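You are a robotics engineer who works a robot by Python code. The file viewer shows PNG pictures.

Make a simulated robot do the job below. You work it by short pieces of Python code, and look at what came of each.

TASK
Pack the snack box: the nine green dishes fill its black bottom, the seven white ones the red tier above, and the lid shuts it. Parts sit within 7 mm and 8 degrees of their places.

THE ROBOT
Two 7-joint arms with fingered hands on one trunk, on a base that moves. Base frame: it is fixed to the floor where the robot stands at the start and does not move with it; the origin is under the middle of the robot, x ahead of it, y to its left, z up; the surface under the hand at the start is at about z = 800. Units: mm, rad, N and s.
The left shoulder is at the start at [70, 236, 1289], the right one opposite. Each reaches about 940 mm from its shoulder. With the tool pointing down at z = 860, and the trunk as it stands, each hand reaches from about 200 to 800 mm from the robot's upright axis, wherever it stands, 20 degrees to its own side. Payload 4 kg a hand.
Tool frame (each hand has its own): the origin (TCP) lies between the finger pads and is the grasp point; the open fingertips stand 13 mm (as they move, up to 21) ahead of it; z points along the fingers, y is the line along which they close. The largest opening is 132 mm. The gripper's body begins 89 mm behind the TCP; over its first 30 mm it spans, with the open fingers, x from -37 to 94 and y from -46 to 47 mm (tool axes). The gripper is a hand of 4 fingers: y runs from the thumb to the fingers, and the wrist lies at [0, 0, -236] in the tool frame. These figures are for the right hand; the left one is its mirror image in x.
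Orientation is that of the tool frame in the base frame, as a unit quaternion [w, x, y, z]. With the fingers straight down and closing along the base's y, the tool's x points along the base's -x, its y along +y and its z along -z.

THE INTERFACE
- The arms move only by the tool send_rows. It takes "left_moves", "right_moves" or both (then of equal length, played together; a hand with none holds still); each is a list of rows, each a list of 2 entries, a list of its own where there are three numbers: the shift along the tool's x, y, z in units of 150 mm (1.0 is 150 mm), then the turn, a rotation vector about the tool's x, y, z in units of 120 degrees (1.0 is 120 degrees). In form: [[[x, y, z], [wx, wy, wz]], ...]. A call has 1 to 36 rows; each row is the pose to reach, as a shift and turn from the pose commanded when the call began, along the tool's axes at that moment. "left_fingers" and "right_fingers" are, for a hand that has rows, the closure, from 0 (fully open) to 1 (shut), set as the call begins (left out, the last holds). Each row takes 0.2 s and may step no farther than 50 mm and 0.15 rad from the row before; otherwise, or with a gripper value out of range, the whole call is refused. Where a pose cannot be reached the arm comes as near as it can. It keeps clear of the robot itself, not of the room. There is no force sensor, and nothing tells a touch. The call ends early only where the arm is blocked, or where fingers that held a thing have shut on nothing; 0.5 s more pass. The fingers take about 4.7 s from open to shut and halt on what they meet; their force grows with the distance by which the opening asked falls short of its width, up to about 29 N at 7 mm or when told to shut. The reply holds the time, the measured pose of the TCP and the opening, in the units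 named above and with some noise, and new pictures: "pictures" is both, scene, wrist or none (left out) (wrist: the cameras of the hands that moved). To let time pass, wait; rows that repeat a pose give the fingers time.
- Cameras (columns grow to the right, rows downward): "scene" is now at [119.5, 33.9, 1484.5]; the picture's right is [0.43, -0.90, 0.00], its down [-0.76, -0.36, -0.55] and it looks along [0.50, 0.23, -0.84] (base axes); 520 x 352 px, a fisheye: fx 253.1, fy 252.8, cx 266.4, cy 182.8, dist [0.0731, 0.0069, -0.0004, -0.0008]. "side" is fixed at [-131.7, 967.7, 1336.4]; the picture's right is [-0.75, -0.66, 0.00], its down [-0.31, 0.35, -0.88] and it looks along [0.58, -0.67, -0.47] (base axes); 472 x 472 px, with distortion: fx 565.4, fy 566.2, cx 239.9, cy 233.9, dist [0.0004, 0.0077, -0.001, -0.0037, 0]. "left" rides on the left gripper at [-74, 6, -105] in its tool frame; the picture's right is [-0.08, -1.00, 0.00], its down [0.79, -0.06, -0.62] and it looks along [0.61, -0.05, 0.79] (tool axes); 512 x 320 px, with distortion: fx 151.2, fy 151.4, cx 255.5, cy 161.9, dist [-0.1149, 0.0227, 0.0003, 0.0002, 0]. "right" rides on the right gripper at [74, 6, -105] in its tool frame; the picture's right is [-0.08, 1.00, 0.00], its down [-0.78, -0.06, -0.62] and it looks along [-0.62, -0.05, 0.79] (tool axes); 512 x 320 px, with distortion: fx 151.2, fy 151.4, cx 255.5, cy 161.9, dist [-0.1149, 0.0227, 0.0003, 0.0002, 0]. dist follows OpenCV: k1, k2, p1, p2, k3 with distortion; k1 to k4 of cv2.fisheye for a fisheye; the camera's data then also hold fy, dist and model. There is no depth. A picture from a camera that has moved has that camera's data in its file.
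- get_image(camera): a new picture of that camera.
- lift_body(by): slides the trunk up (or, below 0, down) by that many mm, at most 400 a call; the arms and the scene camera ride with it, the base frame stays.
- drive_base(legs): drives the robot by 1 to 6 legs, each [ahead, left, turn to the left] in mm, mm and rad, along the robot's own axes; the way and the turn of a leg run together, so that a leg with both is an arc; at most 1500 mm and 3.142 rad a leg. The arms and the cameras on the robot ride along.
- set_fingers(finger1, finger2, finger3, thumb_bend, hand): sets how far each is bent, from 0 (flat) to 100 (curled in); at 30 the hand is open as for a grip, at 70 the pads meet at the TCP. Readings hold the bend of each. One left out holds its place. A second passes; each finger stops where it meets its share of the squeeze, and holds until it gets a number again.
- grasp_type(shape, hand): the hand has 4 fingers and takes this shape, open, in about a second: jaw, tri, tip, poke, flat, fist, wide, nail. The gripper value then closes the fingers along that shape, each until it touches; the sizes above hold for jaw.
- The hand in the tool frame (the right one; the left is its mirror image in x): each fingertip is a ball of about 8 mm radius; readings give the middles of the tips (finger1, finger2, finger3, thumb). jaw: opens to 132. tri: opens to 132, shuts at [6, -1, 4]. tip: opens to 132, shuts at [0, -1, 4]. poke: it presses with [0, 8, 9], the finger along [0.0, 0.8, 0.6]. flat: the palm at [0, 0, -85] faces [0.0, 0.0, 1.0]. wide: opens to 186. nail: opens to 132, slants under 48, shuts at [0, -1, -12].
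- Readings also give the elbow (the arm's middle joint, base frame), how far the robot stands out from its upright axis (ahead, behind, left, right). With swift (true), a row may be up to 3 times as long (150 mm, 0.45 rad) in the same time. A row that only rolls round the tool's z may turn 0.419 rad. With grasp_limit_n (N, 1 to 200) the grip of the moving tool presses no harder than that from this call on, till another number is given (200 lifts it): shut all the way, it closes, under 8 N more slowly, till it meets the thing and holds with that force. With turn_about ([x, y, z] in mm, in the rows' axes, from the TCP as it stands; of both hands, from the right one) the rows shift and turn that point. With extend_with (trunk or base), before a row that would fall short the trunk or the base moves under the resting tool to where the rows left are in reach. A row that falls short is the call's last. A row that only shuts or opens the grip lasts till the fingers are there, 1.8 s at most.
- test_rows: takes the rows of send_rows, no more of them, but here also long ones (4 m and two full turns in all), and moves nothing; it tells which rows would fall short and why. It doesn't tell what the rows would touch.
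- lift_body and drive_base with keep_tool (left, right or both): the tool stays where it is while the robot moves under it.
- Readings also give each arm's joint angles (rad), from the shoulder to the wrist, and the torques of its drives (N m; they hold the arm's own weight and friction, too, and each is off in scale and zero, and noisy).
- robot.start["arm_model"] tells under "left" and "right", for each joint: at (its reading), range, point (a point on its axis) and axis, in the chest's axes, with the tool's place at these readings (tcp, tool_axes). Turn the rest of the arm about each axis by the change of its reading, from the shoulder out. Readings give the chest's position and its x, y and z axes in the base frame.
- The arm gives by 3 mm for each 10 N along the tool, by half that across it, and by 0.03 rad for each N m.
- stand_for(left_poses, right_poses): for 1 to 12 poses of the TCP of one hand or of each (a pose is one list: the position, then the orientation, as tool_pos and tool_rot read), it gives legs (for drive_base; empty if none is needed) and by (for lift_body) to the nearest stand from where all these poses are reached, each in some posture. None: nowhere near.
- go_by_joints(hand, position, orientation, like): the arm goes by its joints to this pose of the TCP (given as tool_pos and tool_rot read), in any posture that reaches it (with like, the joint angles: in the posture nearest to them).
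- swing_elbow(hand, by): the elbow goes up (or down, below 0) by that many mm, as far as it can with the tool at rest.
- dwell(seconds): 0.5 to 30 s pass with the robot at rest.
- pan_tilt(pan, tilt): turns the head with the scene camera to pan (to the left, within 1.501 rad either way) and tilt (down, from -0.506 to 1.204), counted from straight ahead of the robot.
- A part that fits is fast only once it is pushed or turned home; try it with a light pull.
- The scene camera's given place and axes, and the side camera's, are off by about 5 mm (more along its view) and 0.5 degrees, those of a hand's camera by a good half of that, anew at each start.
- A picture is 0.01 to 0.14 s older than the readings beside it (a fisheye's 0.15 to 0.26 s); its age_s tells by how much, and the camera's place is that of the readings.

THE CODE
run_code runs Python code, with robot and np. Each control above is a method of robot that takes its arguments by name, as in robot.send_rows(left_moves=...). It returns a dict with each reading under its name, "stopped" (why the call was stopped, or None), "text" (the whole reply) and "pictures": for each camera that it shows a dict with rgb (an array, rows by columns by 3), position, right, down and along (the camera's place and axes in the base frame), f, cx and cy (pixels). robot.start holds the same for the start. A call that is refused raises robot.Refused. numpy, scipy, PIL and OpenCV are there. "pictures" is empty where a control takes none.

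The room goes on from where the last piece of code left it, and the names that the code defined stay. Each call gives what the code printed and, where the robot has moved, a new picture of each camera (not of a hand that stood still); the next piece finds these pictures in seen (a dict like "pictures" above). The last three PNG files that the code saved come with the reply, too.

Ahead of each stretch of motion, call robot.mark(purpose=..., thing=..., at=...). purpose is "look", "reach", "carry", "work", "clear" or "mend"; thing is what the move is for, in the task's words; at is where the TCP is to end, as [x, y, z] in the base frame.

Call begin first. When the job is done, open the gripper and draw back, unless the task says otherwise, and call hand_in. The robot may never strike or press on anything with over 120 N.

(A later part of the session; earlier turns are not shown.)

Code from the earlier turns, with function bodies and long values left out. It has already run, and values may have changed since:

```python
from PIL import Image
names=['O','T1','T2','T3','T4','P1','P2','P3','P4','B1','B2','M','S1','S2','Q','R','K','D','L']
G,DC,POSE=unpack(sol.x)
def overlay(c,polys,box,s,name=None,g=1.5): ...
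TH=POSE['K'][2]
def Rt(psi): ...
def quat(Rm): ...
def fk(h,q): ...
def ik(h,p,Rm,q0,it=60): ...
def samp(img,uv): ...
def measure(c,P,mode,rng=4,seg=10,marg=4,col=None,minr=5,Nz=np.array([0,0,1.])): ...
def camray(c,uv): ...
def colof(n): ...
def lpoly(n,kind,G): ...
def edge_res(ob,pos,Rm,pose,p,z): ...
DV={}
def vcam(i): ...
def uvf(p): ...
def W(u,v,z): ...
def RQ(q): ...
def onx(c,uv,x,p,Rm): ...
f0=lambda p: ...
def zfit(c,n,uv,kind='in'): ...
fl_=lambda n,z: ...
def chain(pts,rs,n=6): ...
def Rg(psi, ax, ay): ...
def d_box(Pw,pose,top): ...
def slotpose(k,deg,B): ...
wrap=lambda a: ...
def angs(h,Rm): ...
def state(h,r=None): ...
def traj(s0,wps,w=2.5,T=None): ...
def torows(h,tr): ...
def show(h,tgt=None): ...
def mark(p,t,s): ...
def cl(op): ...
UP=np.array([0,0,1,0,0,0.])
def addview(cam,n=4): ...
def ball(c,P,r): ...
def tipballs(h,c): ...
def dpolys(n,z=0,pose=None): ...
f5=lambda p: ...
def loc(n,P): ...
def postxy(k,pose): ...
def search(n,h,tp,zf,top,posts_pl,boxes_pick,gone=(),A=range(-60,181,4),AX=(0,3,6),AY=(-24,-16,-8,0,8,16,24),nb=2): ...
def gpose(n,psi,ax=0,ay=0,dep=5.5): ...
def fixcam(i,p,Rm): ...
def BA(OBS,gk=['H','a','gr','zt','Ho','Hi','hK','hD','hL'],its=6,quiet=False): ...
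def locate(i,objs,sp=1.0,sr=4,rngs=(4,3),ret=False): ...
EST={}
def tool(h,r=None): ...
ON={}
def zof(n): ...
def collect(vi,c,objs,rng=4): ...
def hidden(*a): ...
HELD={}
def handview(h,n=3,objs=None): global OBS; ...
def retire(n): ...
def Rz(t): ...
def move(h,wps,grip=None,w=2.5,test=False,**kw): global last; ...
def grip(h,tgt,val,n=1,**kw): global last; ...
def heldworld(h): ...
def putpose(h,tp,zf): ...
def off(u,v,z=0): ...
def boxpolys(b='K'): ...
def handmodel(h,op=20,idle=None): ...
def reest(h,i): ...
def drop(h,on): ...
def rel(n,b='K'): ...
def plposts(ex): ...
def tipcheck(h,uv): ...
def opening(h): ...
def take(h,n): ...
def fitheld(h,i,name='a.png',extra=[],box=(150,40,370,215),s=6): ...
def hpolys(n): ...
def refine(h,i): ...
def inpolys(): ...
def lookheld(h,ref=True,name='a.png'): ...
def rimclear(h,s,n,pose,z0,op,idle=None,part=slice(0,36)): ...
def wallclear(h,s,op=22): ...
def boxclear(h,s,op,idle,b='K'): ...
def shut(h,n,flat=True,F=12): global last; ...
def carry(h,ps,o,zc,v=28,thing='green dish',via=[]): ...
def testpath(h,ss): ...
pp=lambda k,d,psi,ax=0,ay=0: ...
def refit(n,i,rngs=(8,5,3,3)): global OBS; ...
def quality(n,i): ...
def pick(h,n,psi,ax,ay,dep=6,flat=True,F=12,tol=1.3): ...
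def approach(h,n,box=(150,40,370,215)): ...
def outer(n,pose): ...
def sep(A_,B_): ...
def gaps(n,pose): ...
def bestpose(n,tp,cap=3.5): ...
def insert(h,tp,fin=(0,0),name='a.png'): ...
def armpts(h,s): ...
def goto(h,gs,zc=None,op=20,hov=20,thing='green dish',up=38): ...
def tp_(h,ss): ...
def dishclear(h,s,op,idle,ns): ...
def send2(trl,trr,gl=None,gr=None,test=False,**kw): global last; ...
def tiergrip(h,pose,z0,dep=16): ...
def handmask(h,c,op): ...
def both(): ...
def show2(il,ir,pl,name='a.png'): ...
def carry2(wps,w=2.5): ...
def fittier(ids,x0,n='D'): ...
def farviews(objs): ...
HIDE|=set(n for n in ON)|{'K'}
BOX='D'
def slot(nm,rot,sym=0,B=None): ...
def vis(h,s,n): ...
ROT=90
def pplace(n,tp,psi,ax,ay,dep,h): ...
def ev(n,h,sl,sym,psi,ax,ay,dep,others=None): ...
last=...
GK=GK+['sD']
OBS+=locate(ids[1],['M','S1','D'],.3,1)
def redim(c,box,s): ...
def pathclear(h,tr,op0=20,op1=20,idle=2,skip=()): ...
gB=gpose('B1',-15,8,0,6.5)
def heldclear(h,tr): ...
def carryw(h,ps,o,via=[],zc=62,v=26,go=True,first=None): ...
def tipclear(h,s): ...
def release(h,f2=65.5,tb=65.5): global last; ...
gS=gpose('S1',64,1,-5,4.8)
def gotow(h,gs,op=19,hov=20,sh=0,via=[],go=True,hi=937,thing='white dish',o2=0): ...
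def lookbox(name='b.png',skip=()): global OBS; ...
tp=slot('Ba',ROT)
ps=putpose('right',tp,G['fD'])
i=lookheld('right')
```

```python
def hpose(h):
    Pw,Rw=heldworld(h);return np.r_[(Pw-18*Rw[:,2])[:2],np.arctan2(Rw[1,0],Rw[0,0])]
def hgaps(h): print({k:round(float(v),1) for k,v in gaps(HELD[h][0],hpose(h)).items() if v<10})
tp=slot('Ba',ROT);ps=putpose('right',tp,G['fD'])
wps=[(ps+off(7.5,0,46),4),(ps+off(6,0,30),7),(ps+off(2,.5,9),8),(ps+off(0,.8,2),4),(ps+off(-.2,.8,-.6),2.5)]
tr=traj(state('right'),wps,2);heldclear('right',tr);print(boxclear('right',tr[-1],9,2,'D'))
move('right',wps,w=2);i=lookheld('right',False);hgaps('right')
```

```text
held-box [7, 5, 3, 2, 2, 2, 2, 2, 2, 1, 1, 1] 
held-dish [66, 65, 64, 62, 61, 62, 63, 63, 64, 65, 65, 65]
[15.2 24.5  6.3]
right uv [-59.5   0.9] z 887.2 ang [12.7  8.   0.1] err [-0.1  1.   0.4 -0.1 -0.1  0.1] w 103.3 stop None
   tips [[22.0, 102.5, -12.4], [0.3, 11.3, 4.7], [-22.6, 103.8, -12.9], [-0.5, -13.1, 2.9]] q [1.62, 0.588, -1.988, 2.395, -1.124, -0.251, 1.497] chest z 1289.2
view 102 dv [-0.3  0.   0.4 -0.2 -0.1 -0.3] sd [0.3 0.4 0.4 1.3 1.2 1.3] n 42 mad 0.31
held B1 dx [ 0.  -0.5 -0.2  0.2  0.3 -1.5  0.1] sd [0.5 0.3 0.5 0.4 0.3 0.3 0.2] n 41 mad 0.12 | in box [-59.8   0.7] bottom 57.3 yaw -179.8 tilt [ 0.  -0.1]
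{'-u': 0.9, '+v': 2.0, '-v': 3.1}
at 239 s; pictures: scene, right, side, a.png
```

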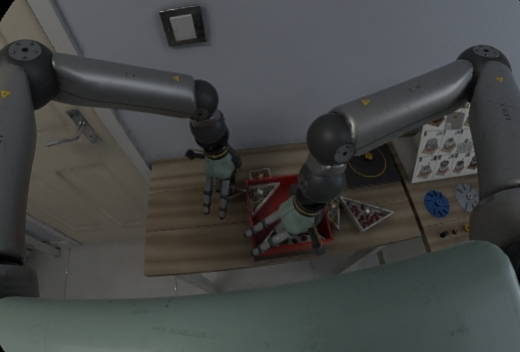

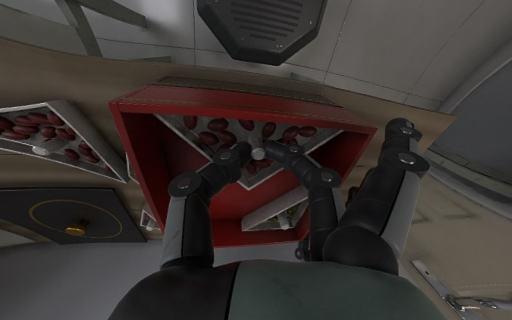

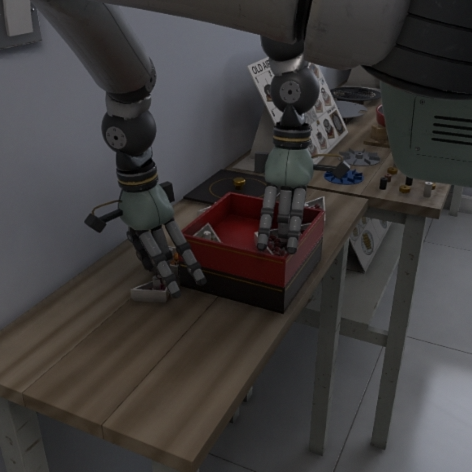

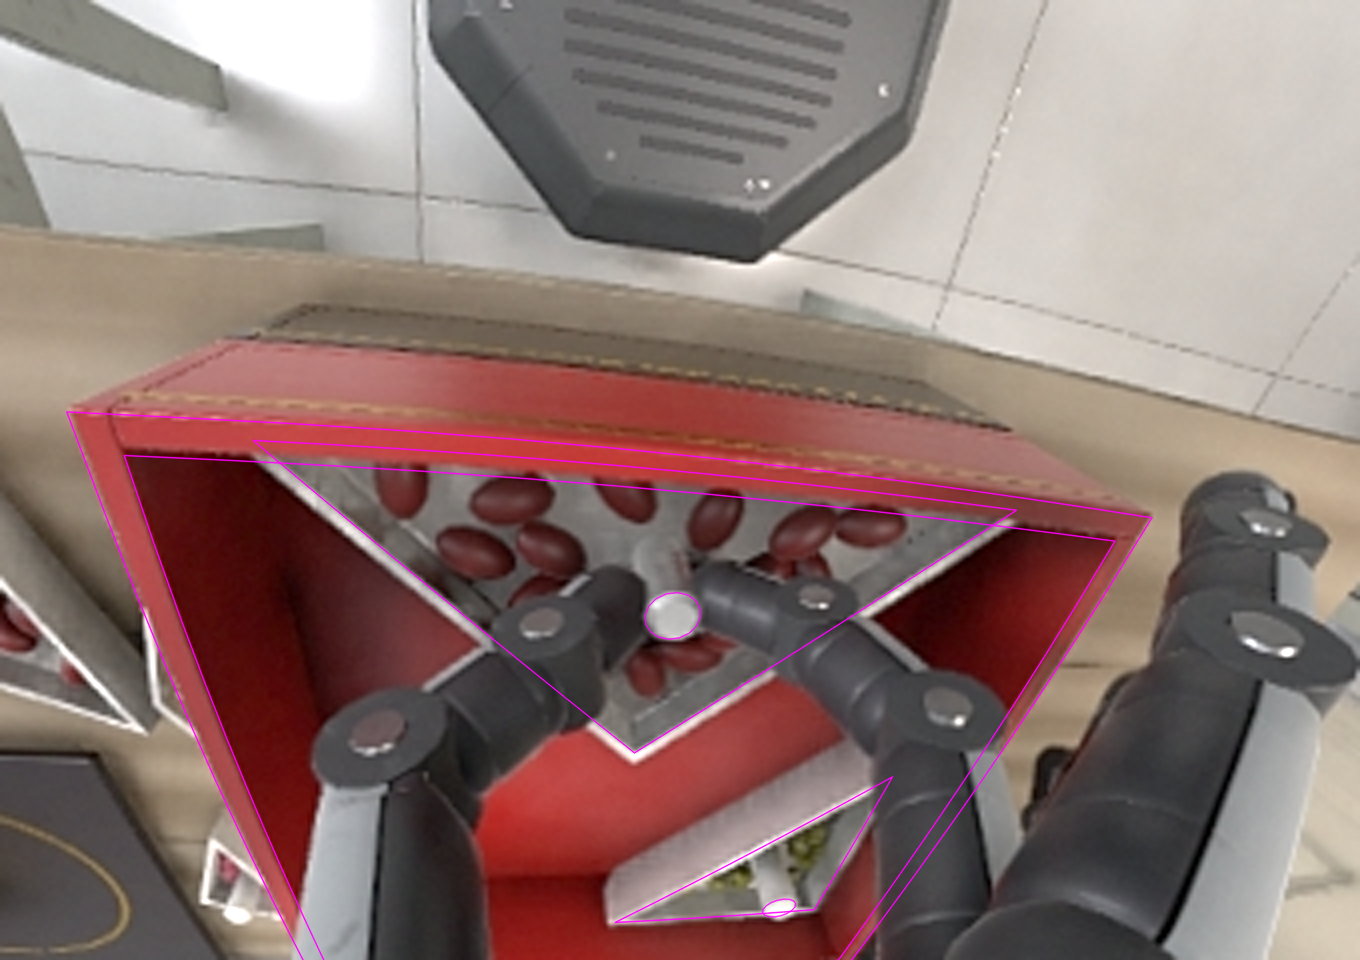

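```python
release('right')
for psi in(115,120,125,130,140): ev('B2','right','Bb',0,psi,7,0,6.5)
gB=gpose('B2',125,7,0,6.5);gotow('right',gB,go=False)
```

```text
right uv [-59.7  -0.3] z 887.3 ang [12.7  8.   0.1] err None w 109.5 stop None
   tips [[23.1, 103.4, -13.8], [-0.3, 17.4, 4.7], [-22.5, 106.1, -15.4], [0.0, -17.6, 3.2]] q [1.618, 0.592, -1.99, 2.393, -1.122, -0.253, 1.494] chest z 1289.1
[0.0, 65.0, 0.0, 65.0] 19.0
B2 psi 115 ax 7 ay 0 dep 6.5 | pick box 95.2 rim 6.4 dish 55.8 vis (np.float64(1.0), True) | psi 51.0 shut [29.5  1.8  4.5] open [31.7  0.1] relaxed 1.0 7.8
B2 psi 120 ax 7 ay 0 dep 6.5 | pick box 94.1 rim 7.5 dish 53.5 vis (np.float64(1.0), True) | psi 56.0 shut [28.7  3.6  4.5] open [30.6  2. ] relaxed -1.2 5.5
B2 psi 125 ax 7 ay 0 dep 6.5 | pick box 93.1 rim 8.9 dish 51.5 vis (np.float64(1.0), True) | psi 61.0 shut [27.8  5.7  4.5] open [29.4  4.2] relaxed -2.5 3.8
B2 psi 130 ax 7 ay 0 dep 6.5 | pick box 92.1 rim 10.3 dish 49.7 vis (np.float64(1.0), True) | psi 66.0 shut [26.8  7.9  4.8] open [28.2  6.7] relaxed -3.0 2.7
B2 psi 140 ax 7 ay 0 dep 6.5 | pick box 88.5 rim 13.3 dish 46.8 vis (np.float64(1.0), True) | psi 76.0 shut [24.8 12.8  4.5] open [25.6 12. ] relaxed -3.2 2.3
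right 27 box [4.9, 9.0, 16.9, 21.5, 29.0, 35.9, 38.8, 33.1, 25.5, 21.9, 22.0, 26.2, 31.1, 41.2, 54.0, 65.1, 76.6, 88.4, 100.3, 110.6, 114.1, 110.9, 104.8, 100.7, 99.1, 99.0, 99.0] 
  dish [1.8, 1.8, 3.9, 11.5, 24.8, 33.3, 38.2, 44.6, 49.1, 49.3, 52.2, 57.5, 65.0, 74.0, 81.3, 90.0, 92.4, 93.6, 88.9, 85.3, 78.4, 66.3, 49.9, 33.6, 18.9, 10.5, 7.8] wall 215
27 every row is in reach
right fingertips at the last pose, as now bent (base frame): [[425.0, -33.0, 879.0], [460.0, 46.0, 851.0], [388.0, -6.0, 883.0], [482.0, 74.0, 849.0]]
at 240 s; pictures: scene, right, side
```

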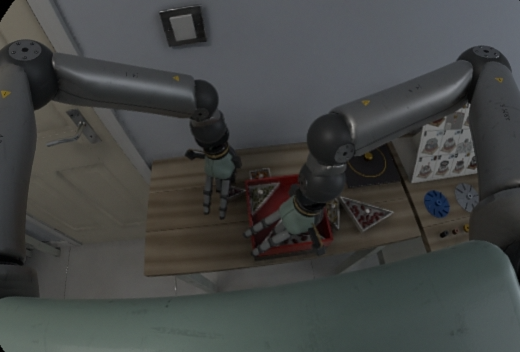

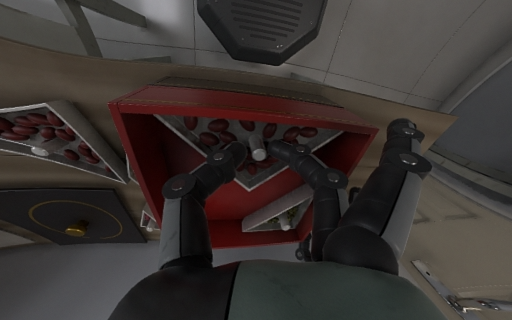

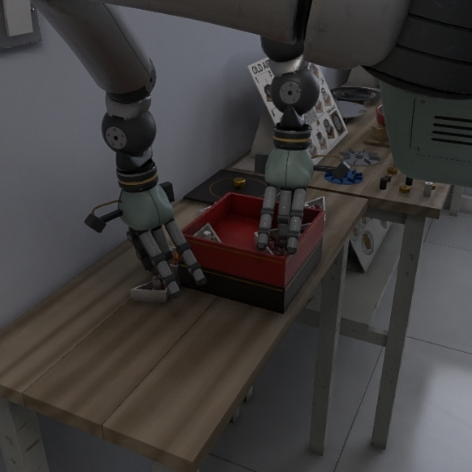

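```python
gB=gpose('B2',128,8,0,6.5);gotow('right',gB);lookbox(skip=('B2','S1','L'));i=approach('right','B2',box=(130,50,390,215))
```

```text
right 28 box [4.8, 8.8, 16.5, 21.1, 28.4, 35.3, 38.6, 35.1, 27.2, 22.4, 21.6, 23.7, 28.4, 36.0, 47.2, 57.7, 68.4, 79.4, 90.7, 101.4, 109.7, 111.5, 107.6, 101.7, 97.8, 96.4, 96.3, 96.3] 
  dish [1.8, 1.8, 3.7, 10.7, 24.0, 32.8, 37.6, 43.0, 49.4, 49.1, 51.0, 55.2, 61.6, 69.5, 79.2, 87.9, 90.3, 92.9, 92.3, 88.0, 84.4, 77.2, 64.6, 48.6, 32.7, 18.3, 10.1, 7.6] wall 212
right uv [-56.6 -15.2] z 936.6 ang [20.   7.8 -0. ] err [ 0.4 -0.  -0.4  0.2 -0.2 -0.1] w 109.3 stop None
   tips [[23.1, 103.4, -13.8], [-0.3, 17.4, 4.7], [-22.5, 106.1, -15.4], [0.0, -17.6, 3.2]] q [1.758, 0.654, -1.936, 2.466, -1.162, -0.08, 1.408] chest z 1288.7
right uv [ -15.1 -238.6] z 847.9 ang [127.7   7.8   0.3] err [-0.5  0.9 -2.4 -0.3 -0.2  0.3] w 18.9 stop None
   tips [[23.4, 102.5, -11.5], [0.2, 18.0, 5.1], [-23.3, 102.3, -12.0], [-0.5, -19.0, 2.3]] q [1.735, 1.056, -2.241, 2.149, -1.204, -0.155, -1.196] chest z 1287.8
view 103 dv [ 0.6  0.  -0.2  0.1 -0.5  0.7] sd [0.8 0.8 0.7 1.2 1.1 1.2] n 153 mad 0.36
view 104 dv [ 0.   0.  -0.1 -0.3 -0.   0.6] sd [0.3 0.3 0.3 0.3 0.3 0.8] n 78 mad 0.34
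{'M': ('[60.3 59.2]', '-0.1'), 'B1': ('[-59.4   0.6]', '-179.9')} [-0.2 -1.8] -0.51 floor 57.3
view 105 dv [-0.4 -0.3 -0.6  1.6  2.1 -0.8] sd [0.2 0.2 0.2 1.  1.1 0.8] n 81 mad 0.38
post top in tool [ 0.8 -0.7 16. ] yaw -26.7 zt 801.8 [-1.4  0.6  2.4 -5.   1.5  0.4]
quality (34, 34)
at 246 s; pictures: scene, right, side, b.png, a.png
```

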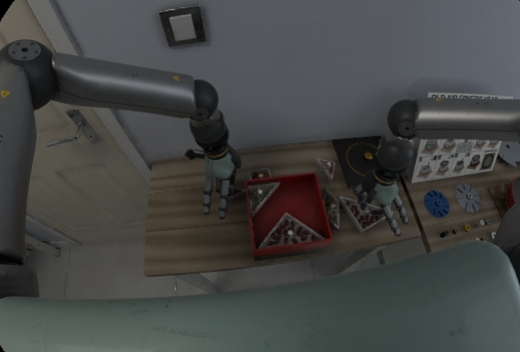

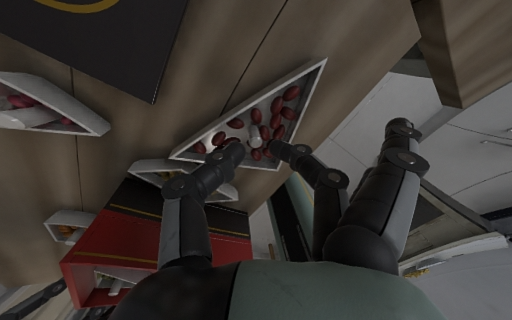

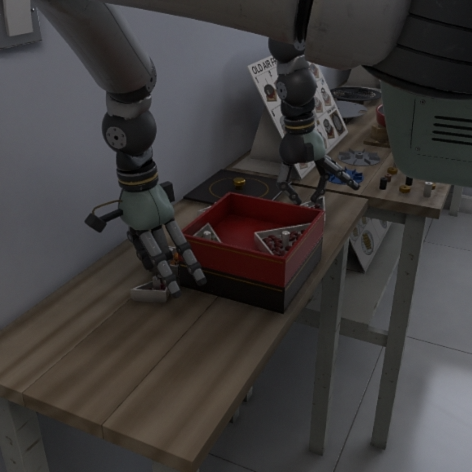

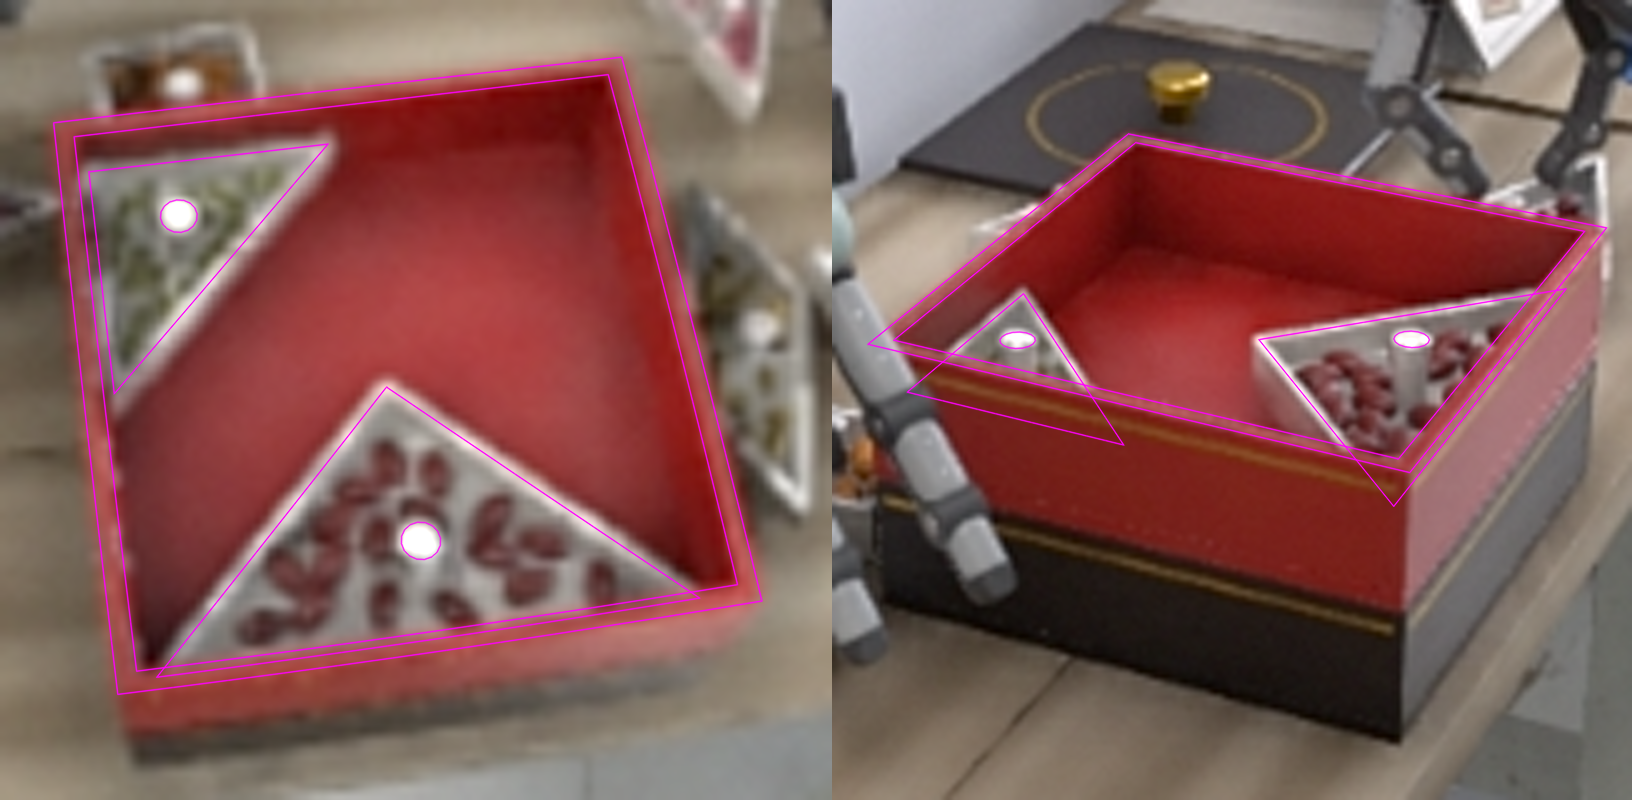

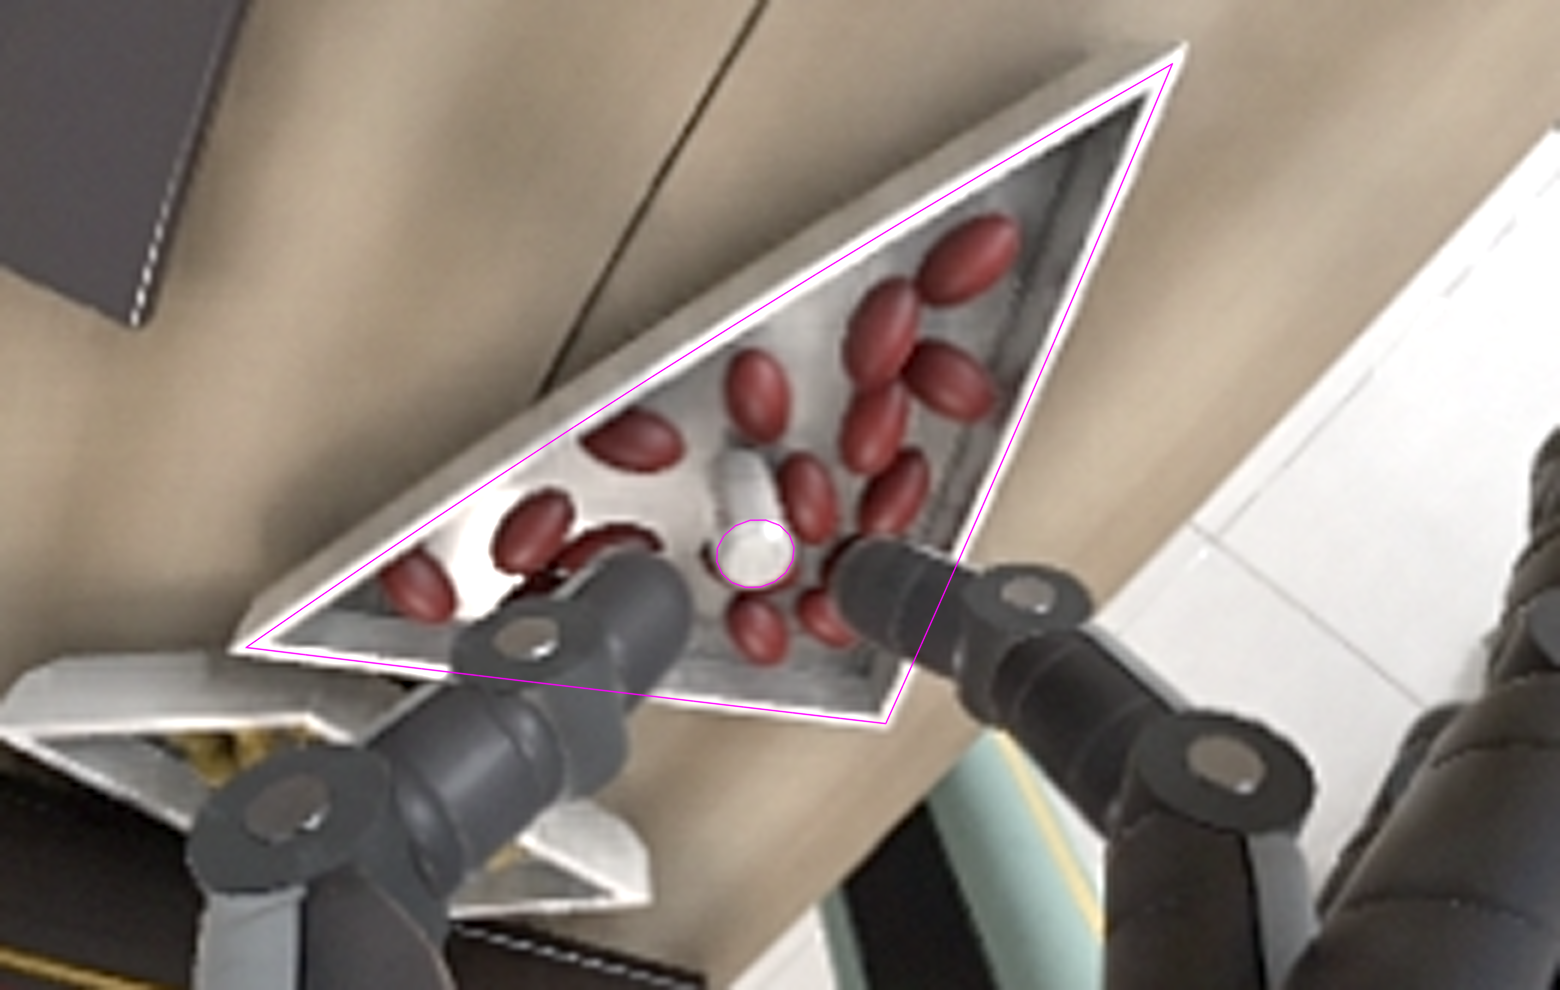

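```python
pick('right','B2',128,8,0,dep=6.5);print(last['right_bend'])
tp=slot('Bb',ROT);ps=putpose('right',tp,G['fD']);print(ps)
carryw('right',ps,off(0,5,50),zc=63);i=lookheld('right');print(last['right_bend']);b=bestpose('B2',tp)
```

```text
right uv [ -14.8 -240. ] z 830.8 ang [128.3   8.3   0.2] err [ 0.2 -0.3  0.5  0.3  0.3  0.2] w 18.9 stop None
   tips [[23.4, 102.5, -11.5], [0.2, 18.0, 5.1], [-23.3, 102.3, -12.0], [-0.5, -19.0, 2.3]] q [1.656, 1.051, -2.201, 2.114, -1.199, -0.19, -1.222] chest z 1287.9
view 106 dv [ 0.5  0.5 -0.2 -0.2  1.3 -0.7] sd [0.2 0.2 0.2 1.1 1.3 0.8] n 65 mad 0.25
off in tool [ 0.5  0.8 -1.3] (34, 35)
pinch point in tool [-0.5 -0.3  5.8]
right uv [ -16.3 -238.9] z 829.9 ang [128.3   8.2   0.2] err None w 8.3 stop None
   tips [[22.6, 91.7, -3.4], [-0.5, 11.3, 5.5], [-23.7, 88.6, -2.3], [0.2, -12.9, 3.1]] q [1.656, 1.049, -2.201, 2.112, -1.197, -0.192, -1.222] chest z 1287.9
[4.0, 68.0, 1.0, 67.0]
[4.34610606e+02 2.33237295e+02 8.89013709e+02 6.44610346e+01
 8.26504038e+00 2.11994545e-01]
held-box [76, 76, 76, 76, 76, 76, 75, 71, 65, 57, 45, 26, 20, 20, 20, 20, 19, 14, 10, 8] 
held-dish [12, 13, 13, 16, 32, 50, 65, 77, 84, 86, 75, 65, 57, 50, 45, 42, 40, 35, 30, 28]
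hand-box 36.0
right uv [ -1.8 -55.4] z 938.3 ang [64.6  7.8  0.3] err [-0.7  1.5 -0.7  0.1 -0.4  0.1] w 103.2 stop None
   tips [[22.8, 102.9, -11.2], [-0.5, 11.3, 5.5], [-22.6, 104.1, -13.5], [0.2, -12.9, 3.1]] q [1.84, 0.7, -2.016, 2.26, -1.178, 0.112, 0.389] chest z 1287.0
view 107 dv [-0.1 -0.3 -0.2  0.6 -2.7  0.6] sd [0.3 0.3 0.1 1.2 1.  0.8] n 102 mad 0.32
zt 801.8 floor 57.3 {'M': ('[60.5 59.2]', '-0.3'), 'B1': ('[-59.5   0.7]', '-179.8')}
held B2 dx [ 0.4  0.4 -0.8 -1.2  0.1 -1.6  0. ] sd [0.2 0.2 0.3 0.5 0.4 0.2 0.2] n 69 mad 0.22 | in box [ -1.  -54.5] bottom 107.3 yaw -88.3 tilt [ 0.6 -0.5]
[2.0, 68.0, 0.0, 67.0]
best shift [0.6 1.1] 0.2 {'+u': 1.9, '-u': 3.2, '-v': 1.9, 'B1': 1.8}
at 255 s; pictures: scene, right, side, c.png, a.png
```

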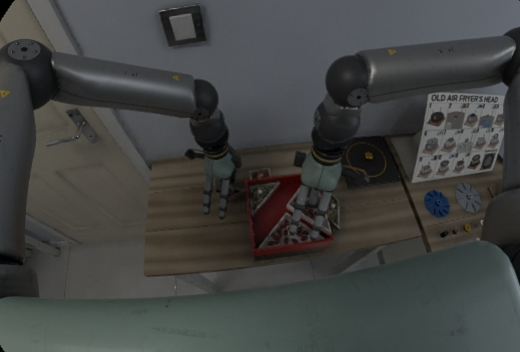

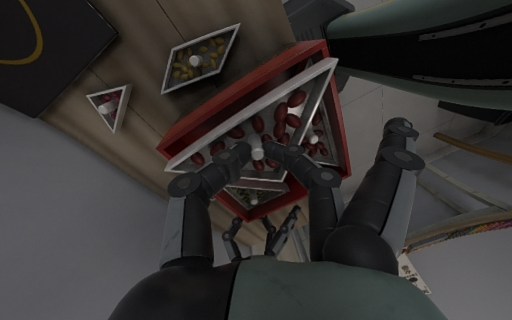

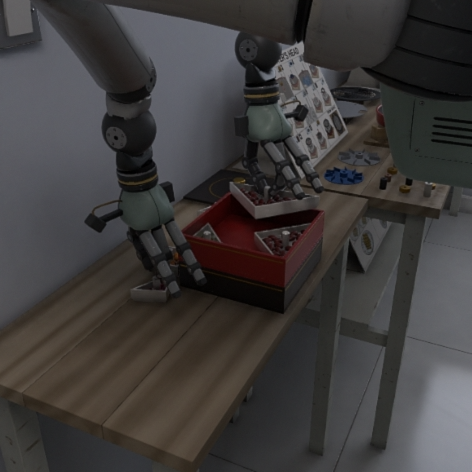

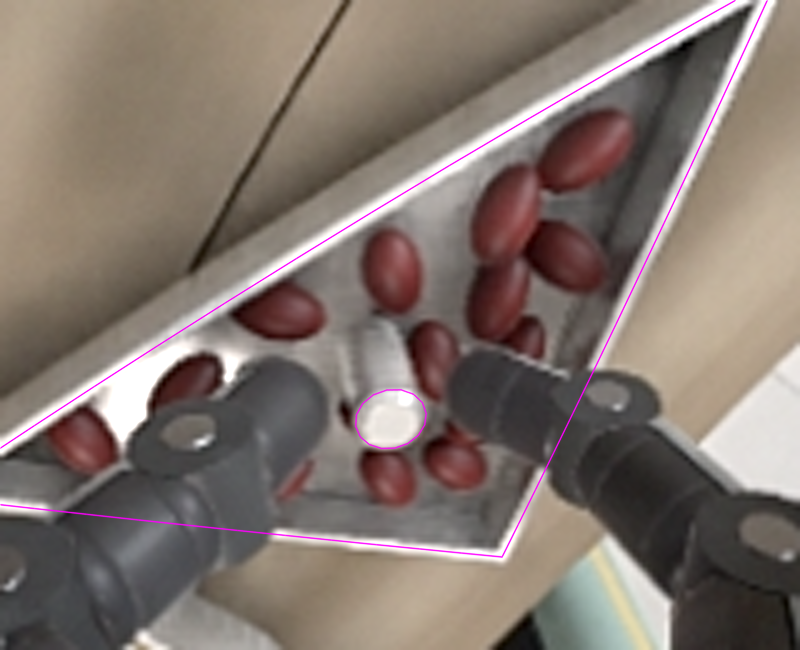

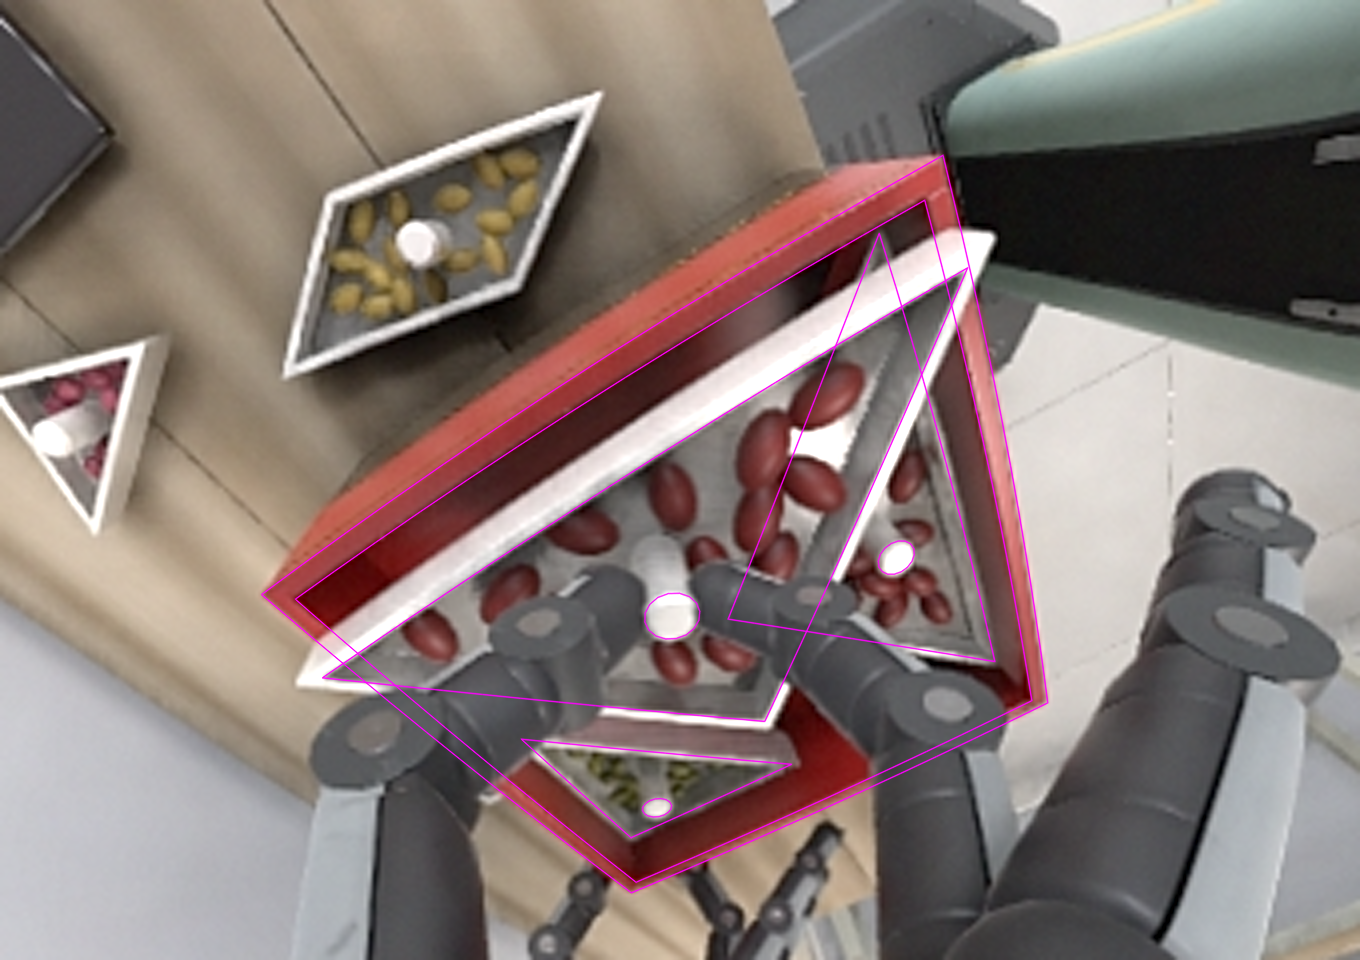

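```python
tp=slot('Bb',ROT);ps=putpose('right',tp,G['fD'])
wps=[(ps+off(0,4.5,46),2.5),(ps+off(.4,2,36),6),(ps+off(1,.4,25),5),(ps+off(.9,.4,10),6),(ps+off(.2,0,2),4),(ps+off(0,-.2,-.6),2.5)]
tr=traj(state('right'),wps,2);heldclear('right',tr);print(boxclear('right',tr[-1],9,2,'D'))
move('right',wps,w=2);i=lookheld('right',False);hgaps('right')
```

```text
held-box [6, 5, 3, 2, 2, 2, 2, 1, 1, 1, 1, 1, 1, 1] 
held-dish [28, 26, 23, 18, 13, 8, 4, 3, 4, 2, 5, 3, 2, 2]
[26.9  5.9  5.9]
right uv [ -0.2 -61.5] z 888.1 ang [62.8  7.9  0.3] err [ 0.5  0.8  0.6 -0.1  0.1 -0.1] w 103.2 stop None
   tips [[22.8, 102.9, -11.2], [-0.5, 11.3, 5.5], [-22.6, 104.1, -13.5], [0.2, -12.9, 3.1]] q [1.738, 0.691, -2.087, 2.196, -1.108, 0.0, 0.346] chest z 1289.5
view 108 dv [ 0.1 -0.2  0.2 -0.1 -1.2  0.2] sd [0.2 0.3 0.1 1.2 0.8 0.8] n 109 mad 0.34
held B2 dx [-0.2  0.4 -0.5 -0.2 -0.  -1.2 -0. ] sd [0.5 0.2 0.5 0.5 0.4 0.4 0.2] n 37 mad 0.33 | in box [  0.8 -59.7] bottom 57.0 yaw -90.5 tilt [-0.2 -0.1]
{'+u': 2.0, '-u': 3.1, '-v': 0.6, 'B1': 1.6}
at 258 s; pictures: scene, right, side, a.png
```

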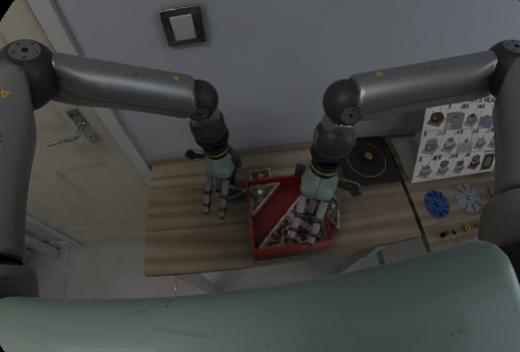

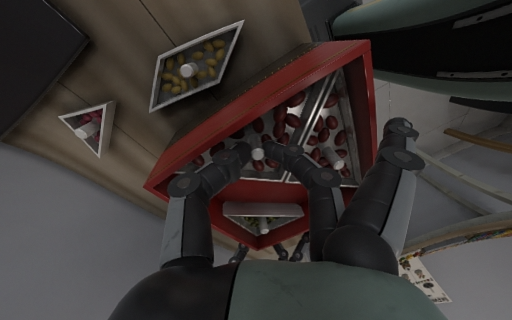

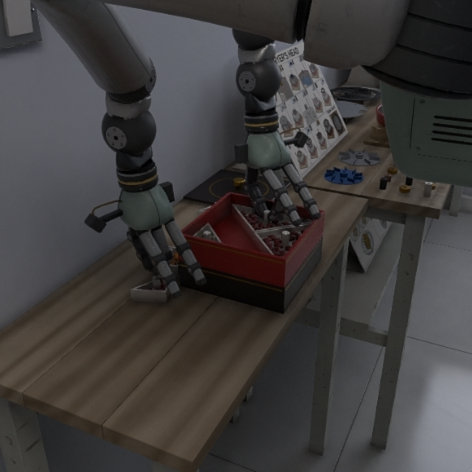

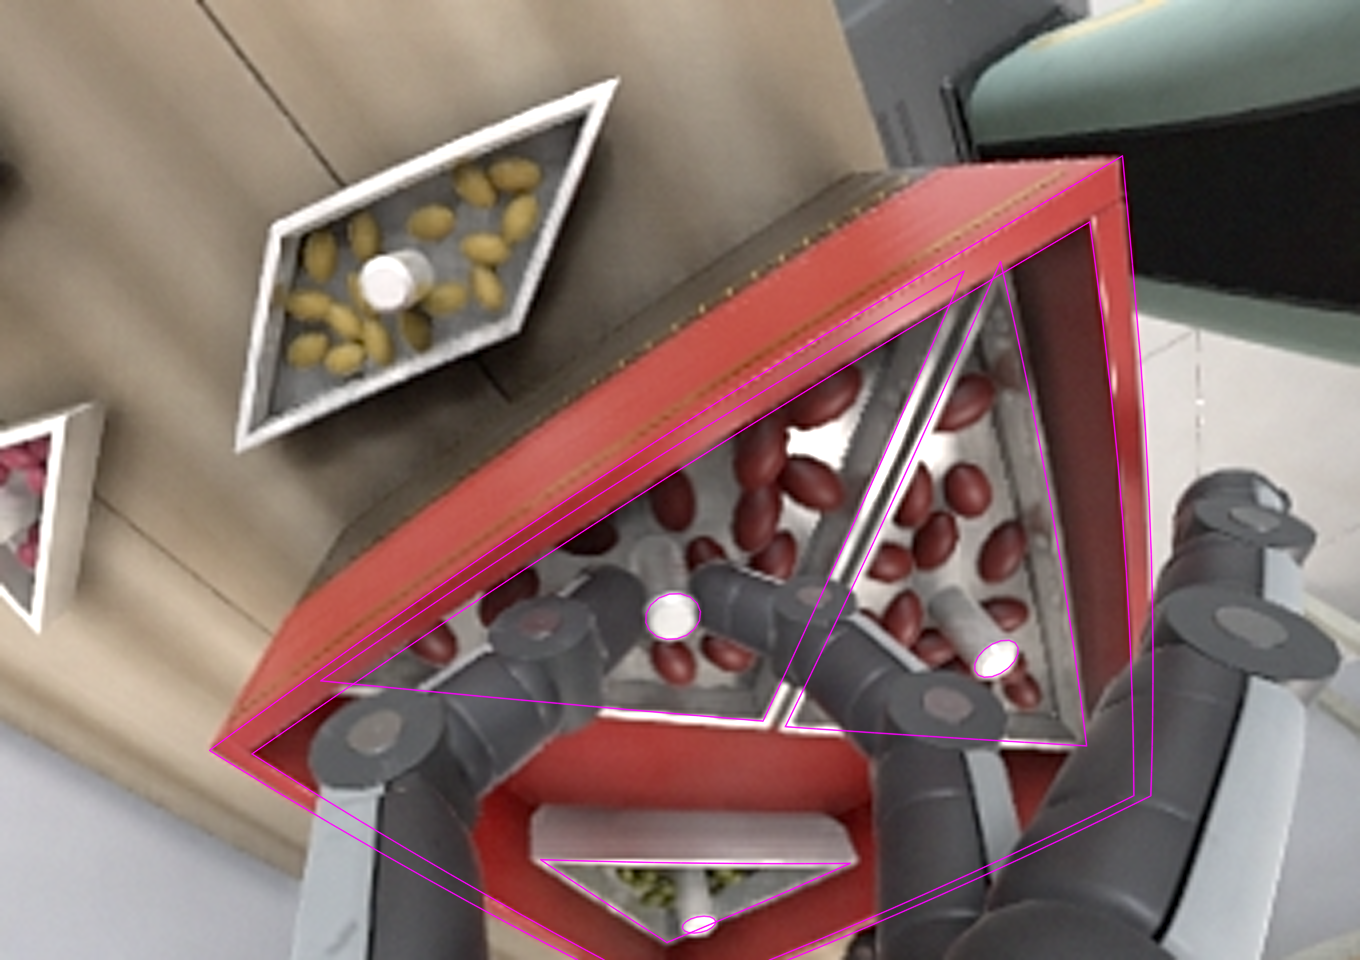

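```python
release('right');ev('R','right','R',0,93,5,5,6)
gR=gpose('R',93,5,5,6);gotow('right',gR,op=18,o2=off(0,-8));i=approach('right','R');lookbox(skip=('R','S1','L'))
```

```text
right uv [ -0.6 -62. ] z 888.1 ang [62.8  7.9  0.3] err None w 110.2 stop None
   tips [[23.0, 104.0, -14.6], [0.0, 16.7, 4.6], [-22.6, 104.1, -13.5], [0.1, -17.4, 3.5]] q [1.738, 0.691, -2.087, 2.194, -1.108, 0.0, 0.344] chest z 1289.5
[0.0, 65.0, 0.0, 64.0] 18.099999999999994
R psi 93 ax 5 ay 5 dep 6 | pick box 18.3 rim 5.6 dish 25.4 vis (np.float64(1.0), True) | psi 17.0 shut [18.1  5.9  9. ] open [19.2  4.8] relaxed 14.9 15.4
right 16 box [5.3, 6.9, 9.5, 12.7, 16.7, 20.0, 22.3, 27.2, 36.6, 41.0, 38.2, 27.5, 22.1, 19.6, 18.6, 18.2] 
  dish [2.0, 2.0, 3.8, 10.5, 23.1, 33.7, 42.0, 49.8, 57.1, 58.8, 53.6, 46.2, 33.5, 19.4, 11.3, 8.7] wall 185
right uv [  0.  -72.9] z 936.8 ang [67.3  7.7  0.8] err [-2.4  0.4 -0.2 -0.   0.2 -0.1] w 110.1 stop None
   tips [[23.0, 104.0, -14.6], [0.0, 16.7, 4.6], [-22.6, 104.1, -13.5], [0.1, -17.4, 3.5]] q [1.845, 0.75, -2.037, 2.258, -1.182, 0.105, 0.286] chest z 1289.5
right uv [  19.5 -142. ] z 849.8 ang [92.8  4.8  5.1] err [ 1.7 -0.3 -1.  -0.2 -0.2  0.1] w 19.5 stop None
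   tips [[22.9, 103.4, -12.0], [0.0, 16.7, 5.1], [-23.5, 103.3, -12.5], [0.1, -18.9, 3.7]] q [1.672, 0.913, -2.142, 2.103, -1.072, -0.072, -0.494] chest z 1289.9
view 109 dv [ 0.1  0.2  0.1  2.7 -0.9 -1.8] sd [0.3 0.2 0.2 1.1 1.1 0.8] n 82 mad 0.37
post top in tool [-0.1  0.7 18.4] yaw 165.5 zt 801.8 [-1.4  0.7  2.5 -4.7  1.4  0.4]
quality (20, 20)
view 110 dv [ 0.3 -0.5 -0.9 -0.1 -0.4 -0.3] sd [0.8 0.8 0.8 1.2 1.2 1.3] n 163 mad 0.54
view 111 dv [ 0.   0.1 -0.  -0.3 -0.4  0.2] sd [0.3 0.3 0.3 0.3 0.3 0.8] n 118 mad 0.37
{'M': ('[60.4 59.2]', '-0.0'), 'B1': ('[-59.6   1. ]', '-179.8'), 'B2': ('[  1. -60.]', '-90.3')} [-0.1 -1.8] -0.49 floor 57.3
at 263 s; pictures: scene, right, side, a.png, b.png
```

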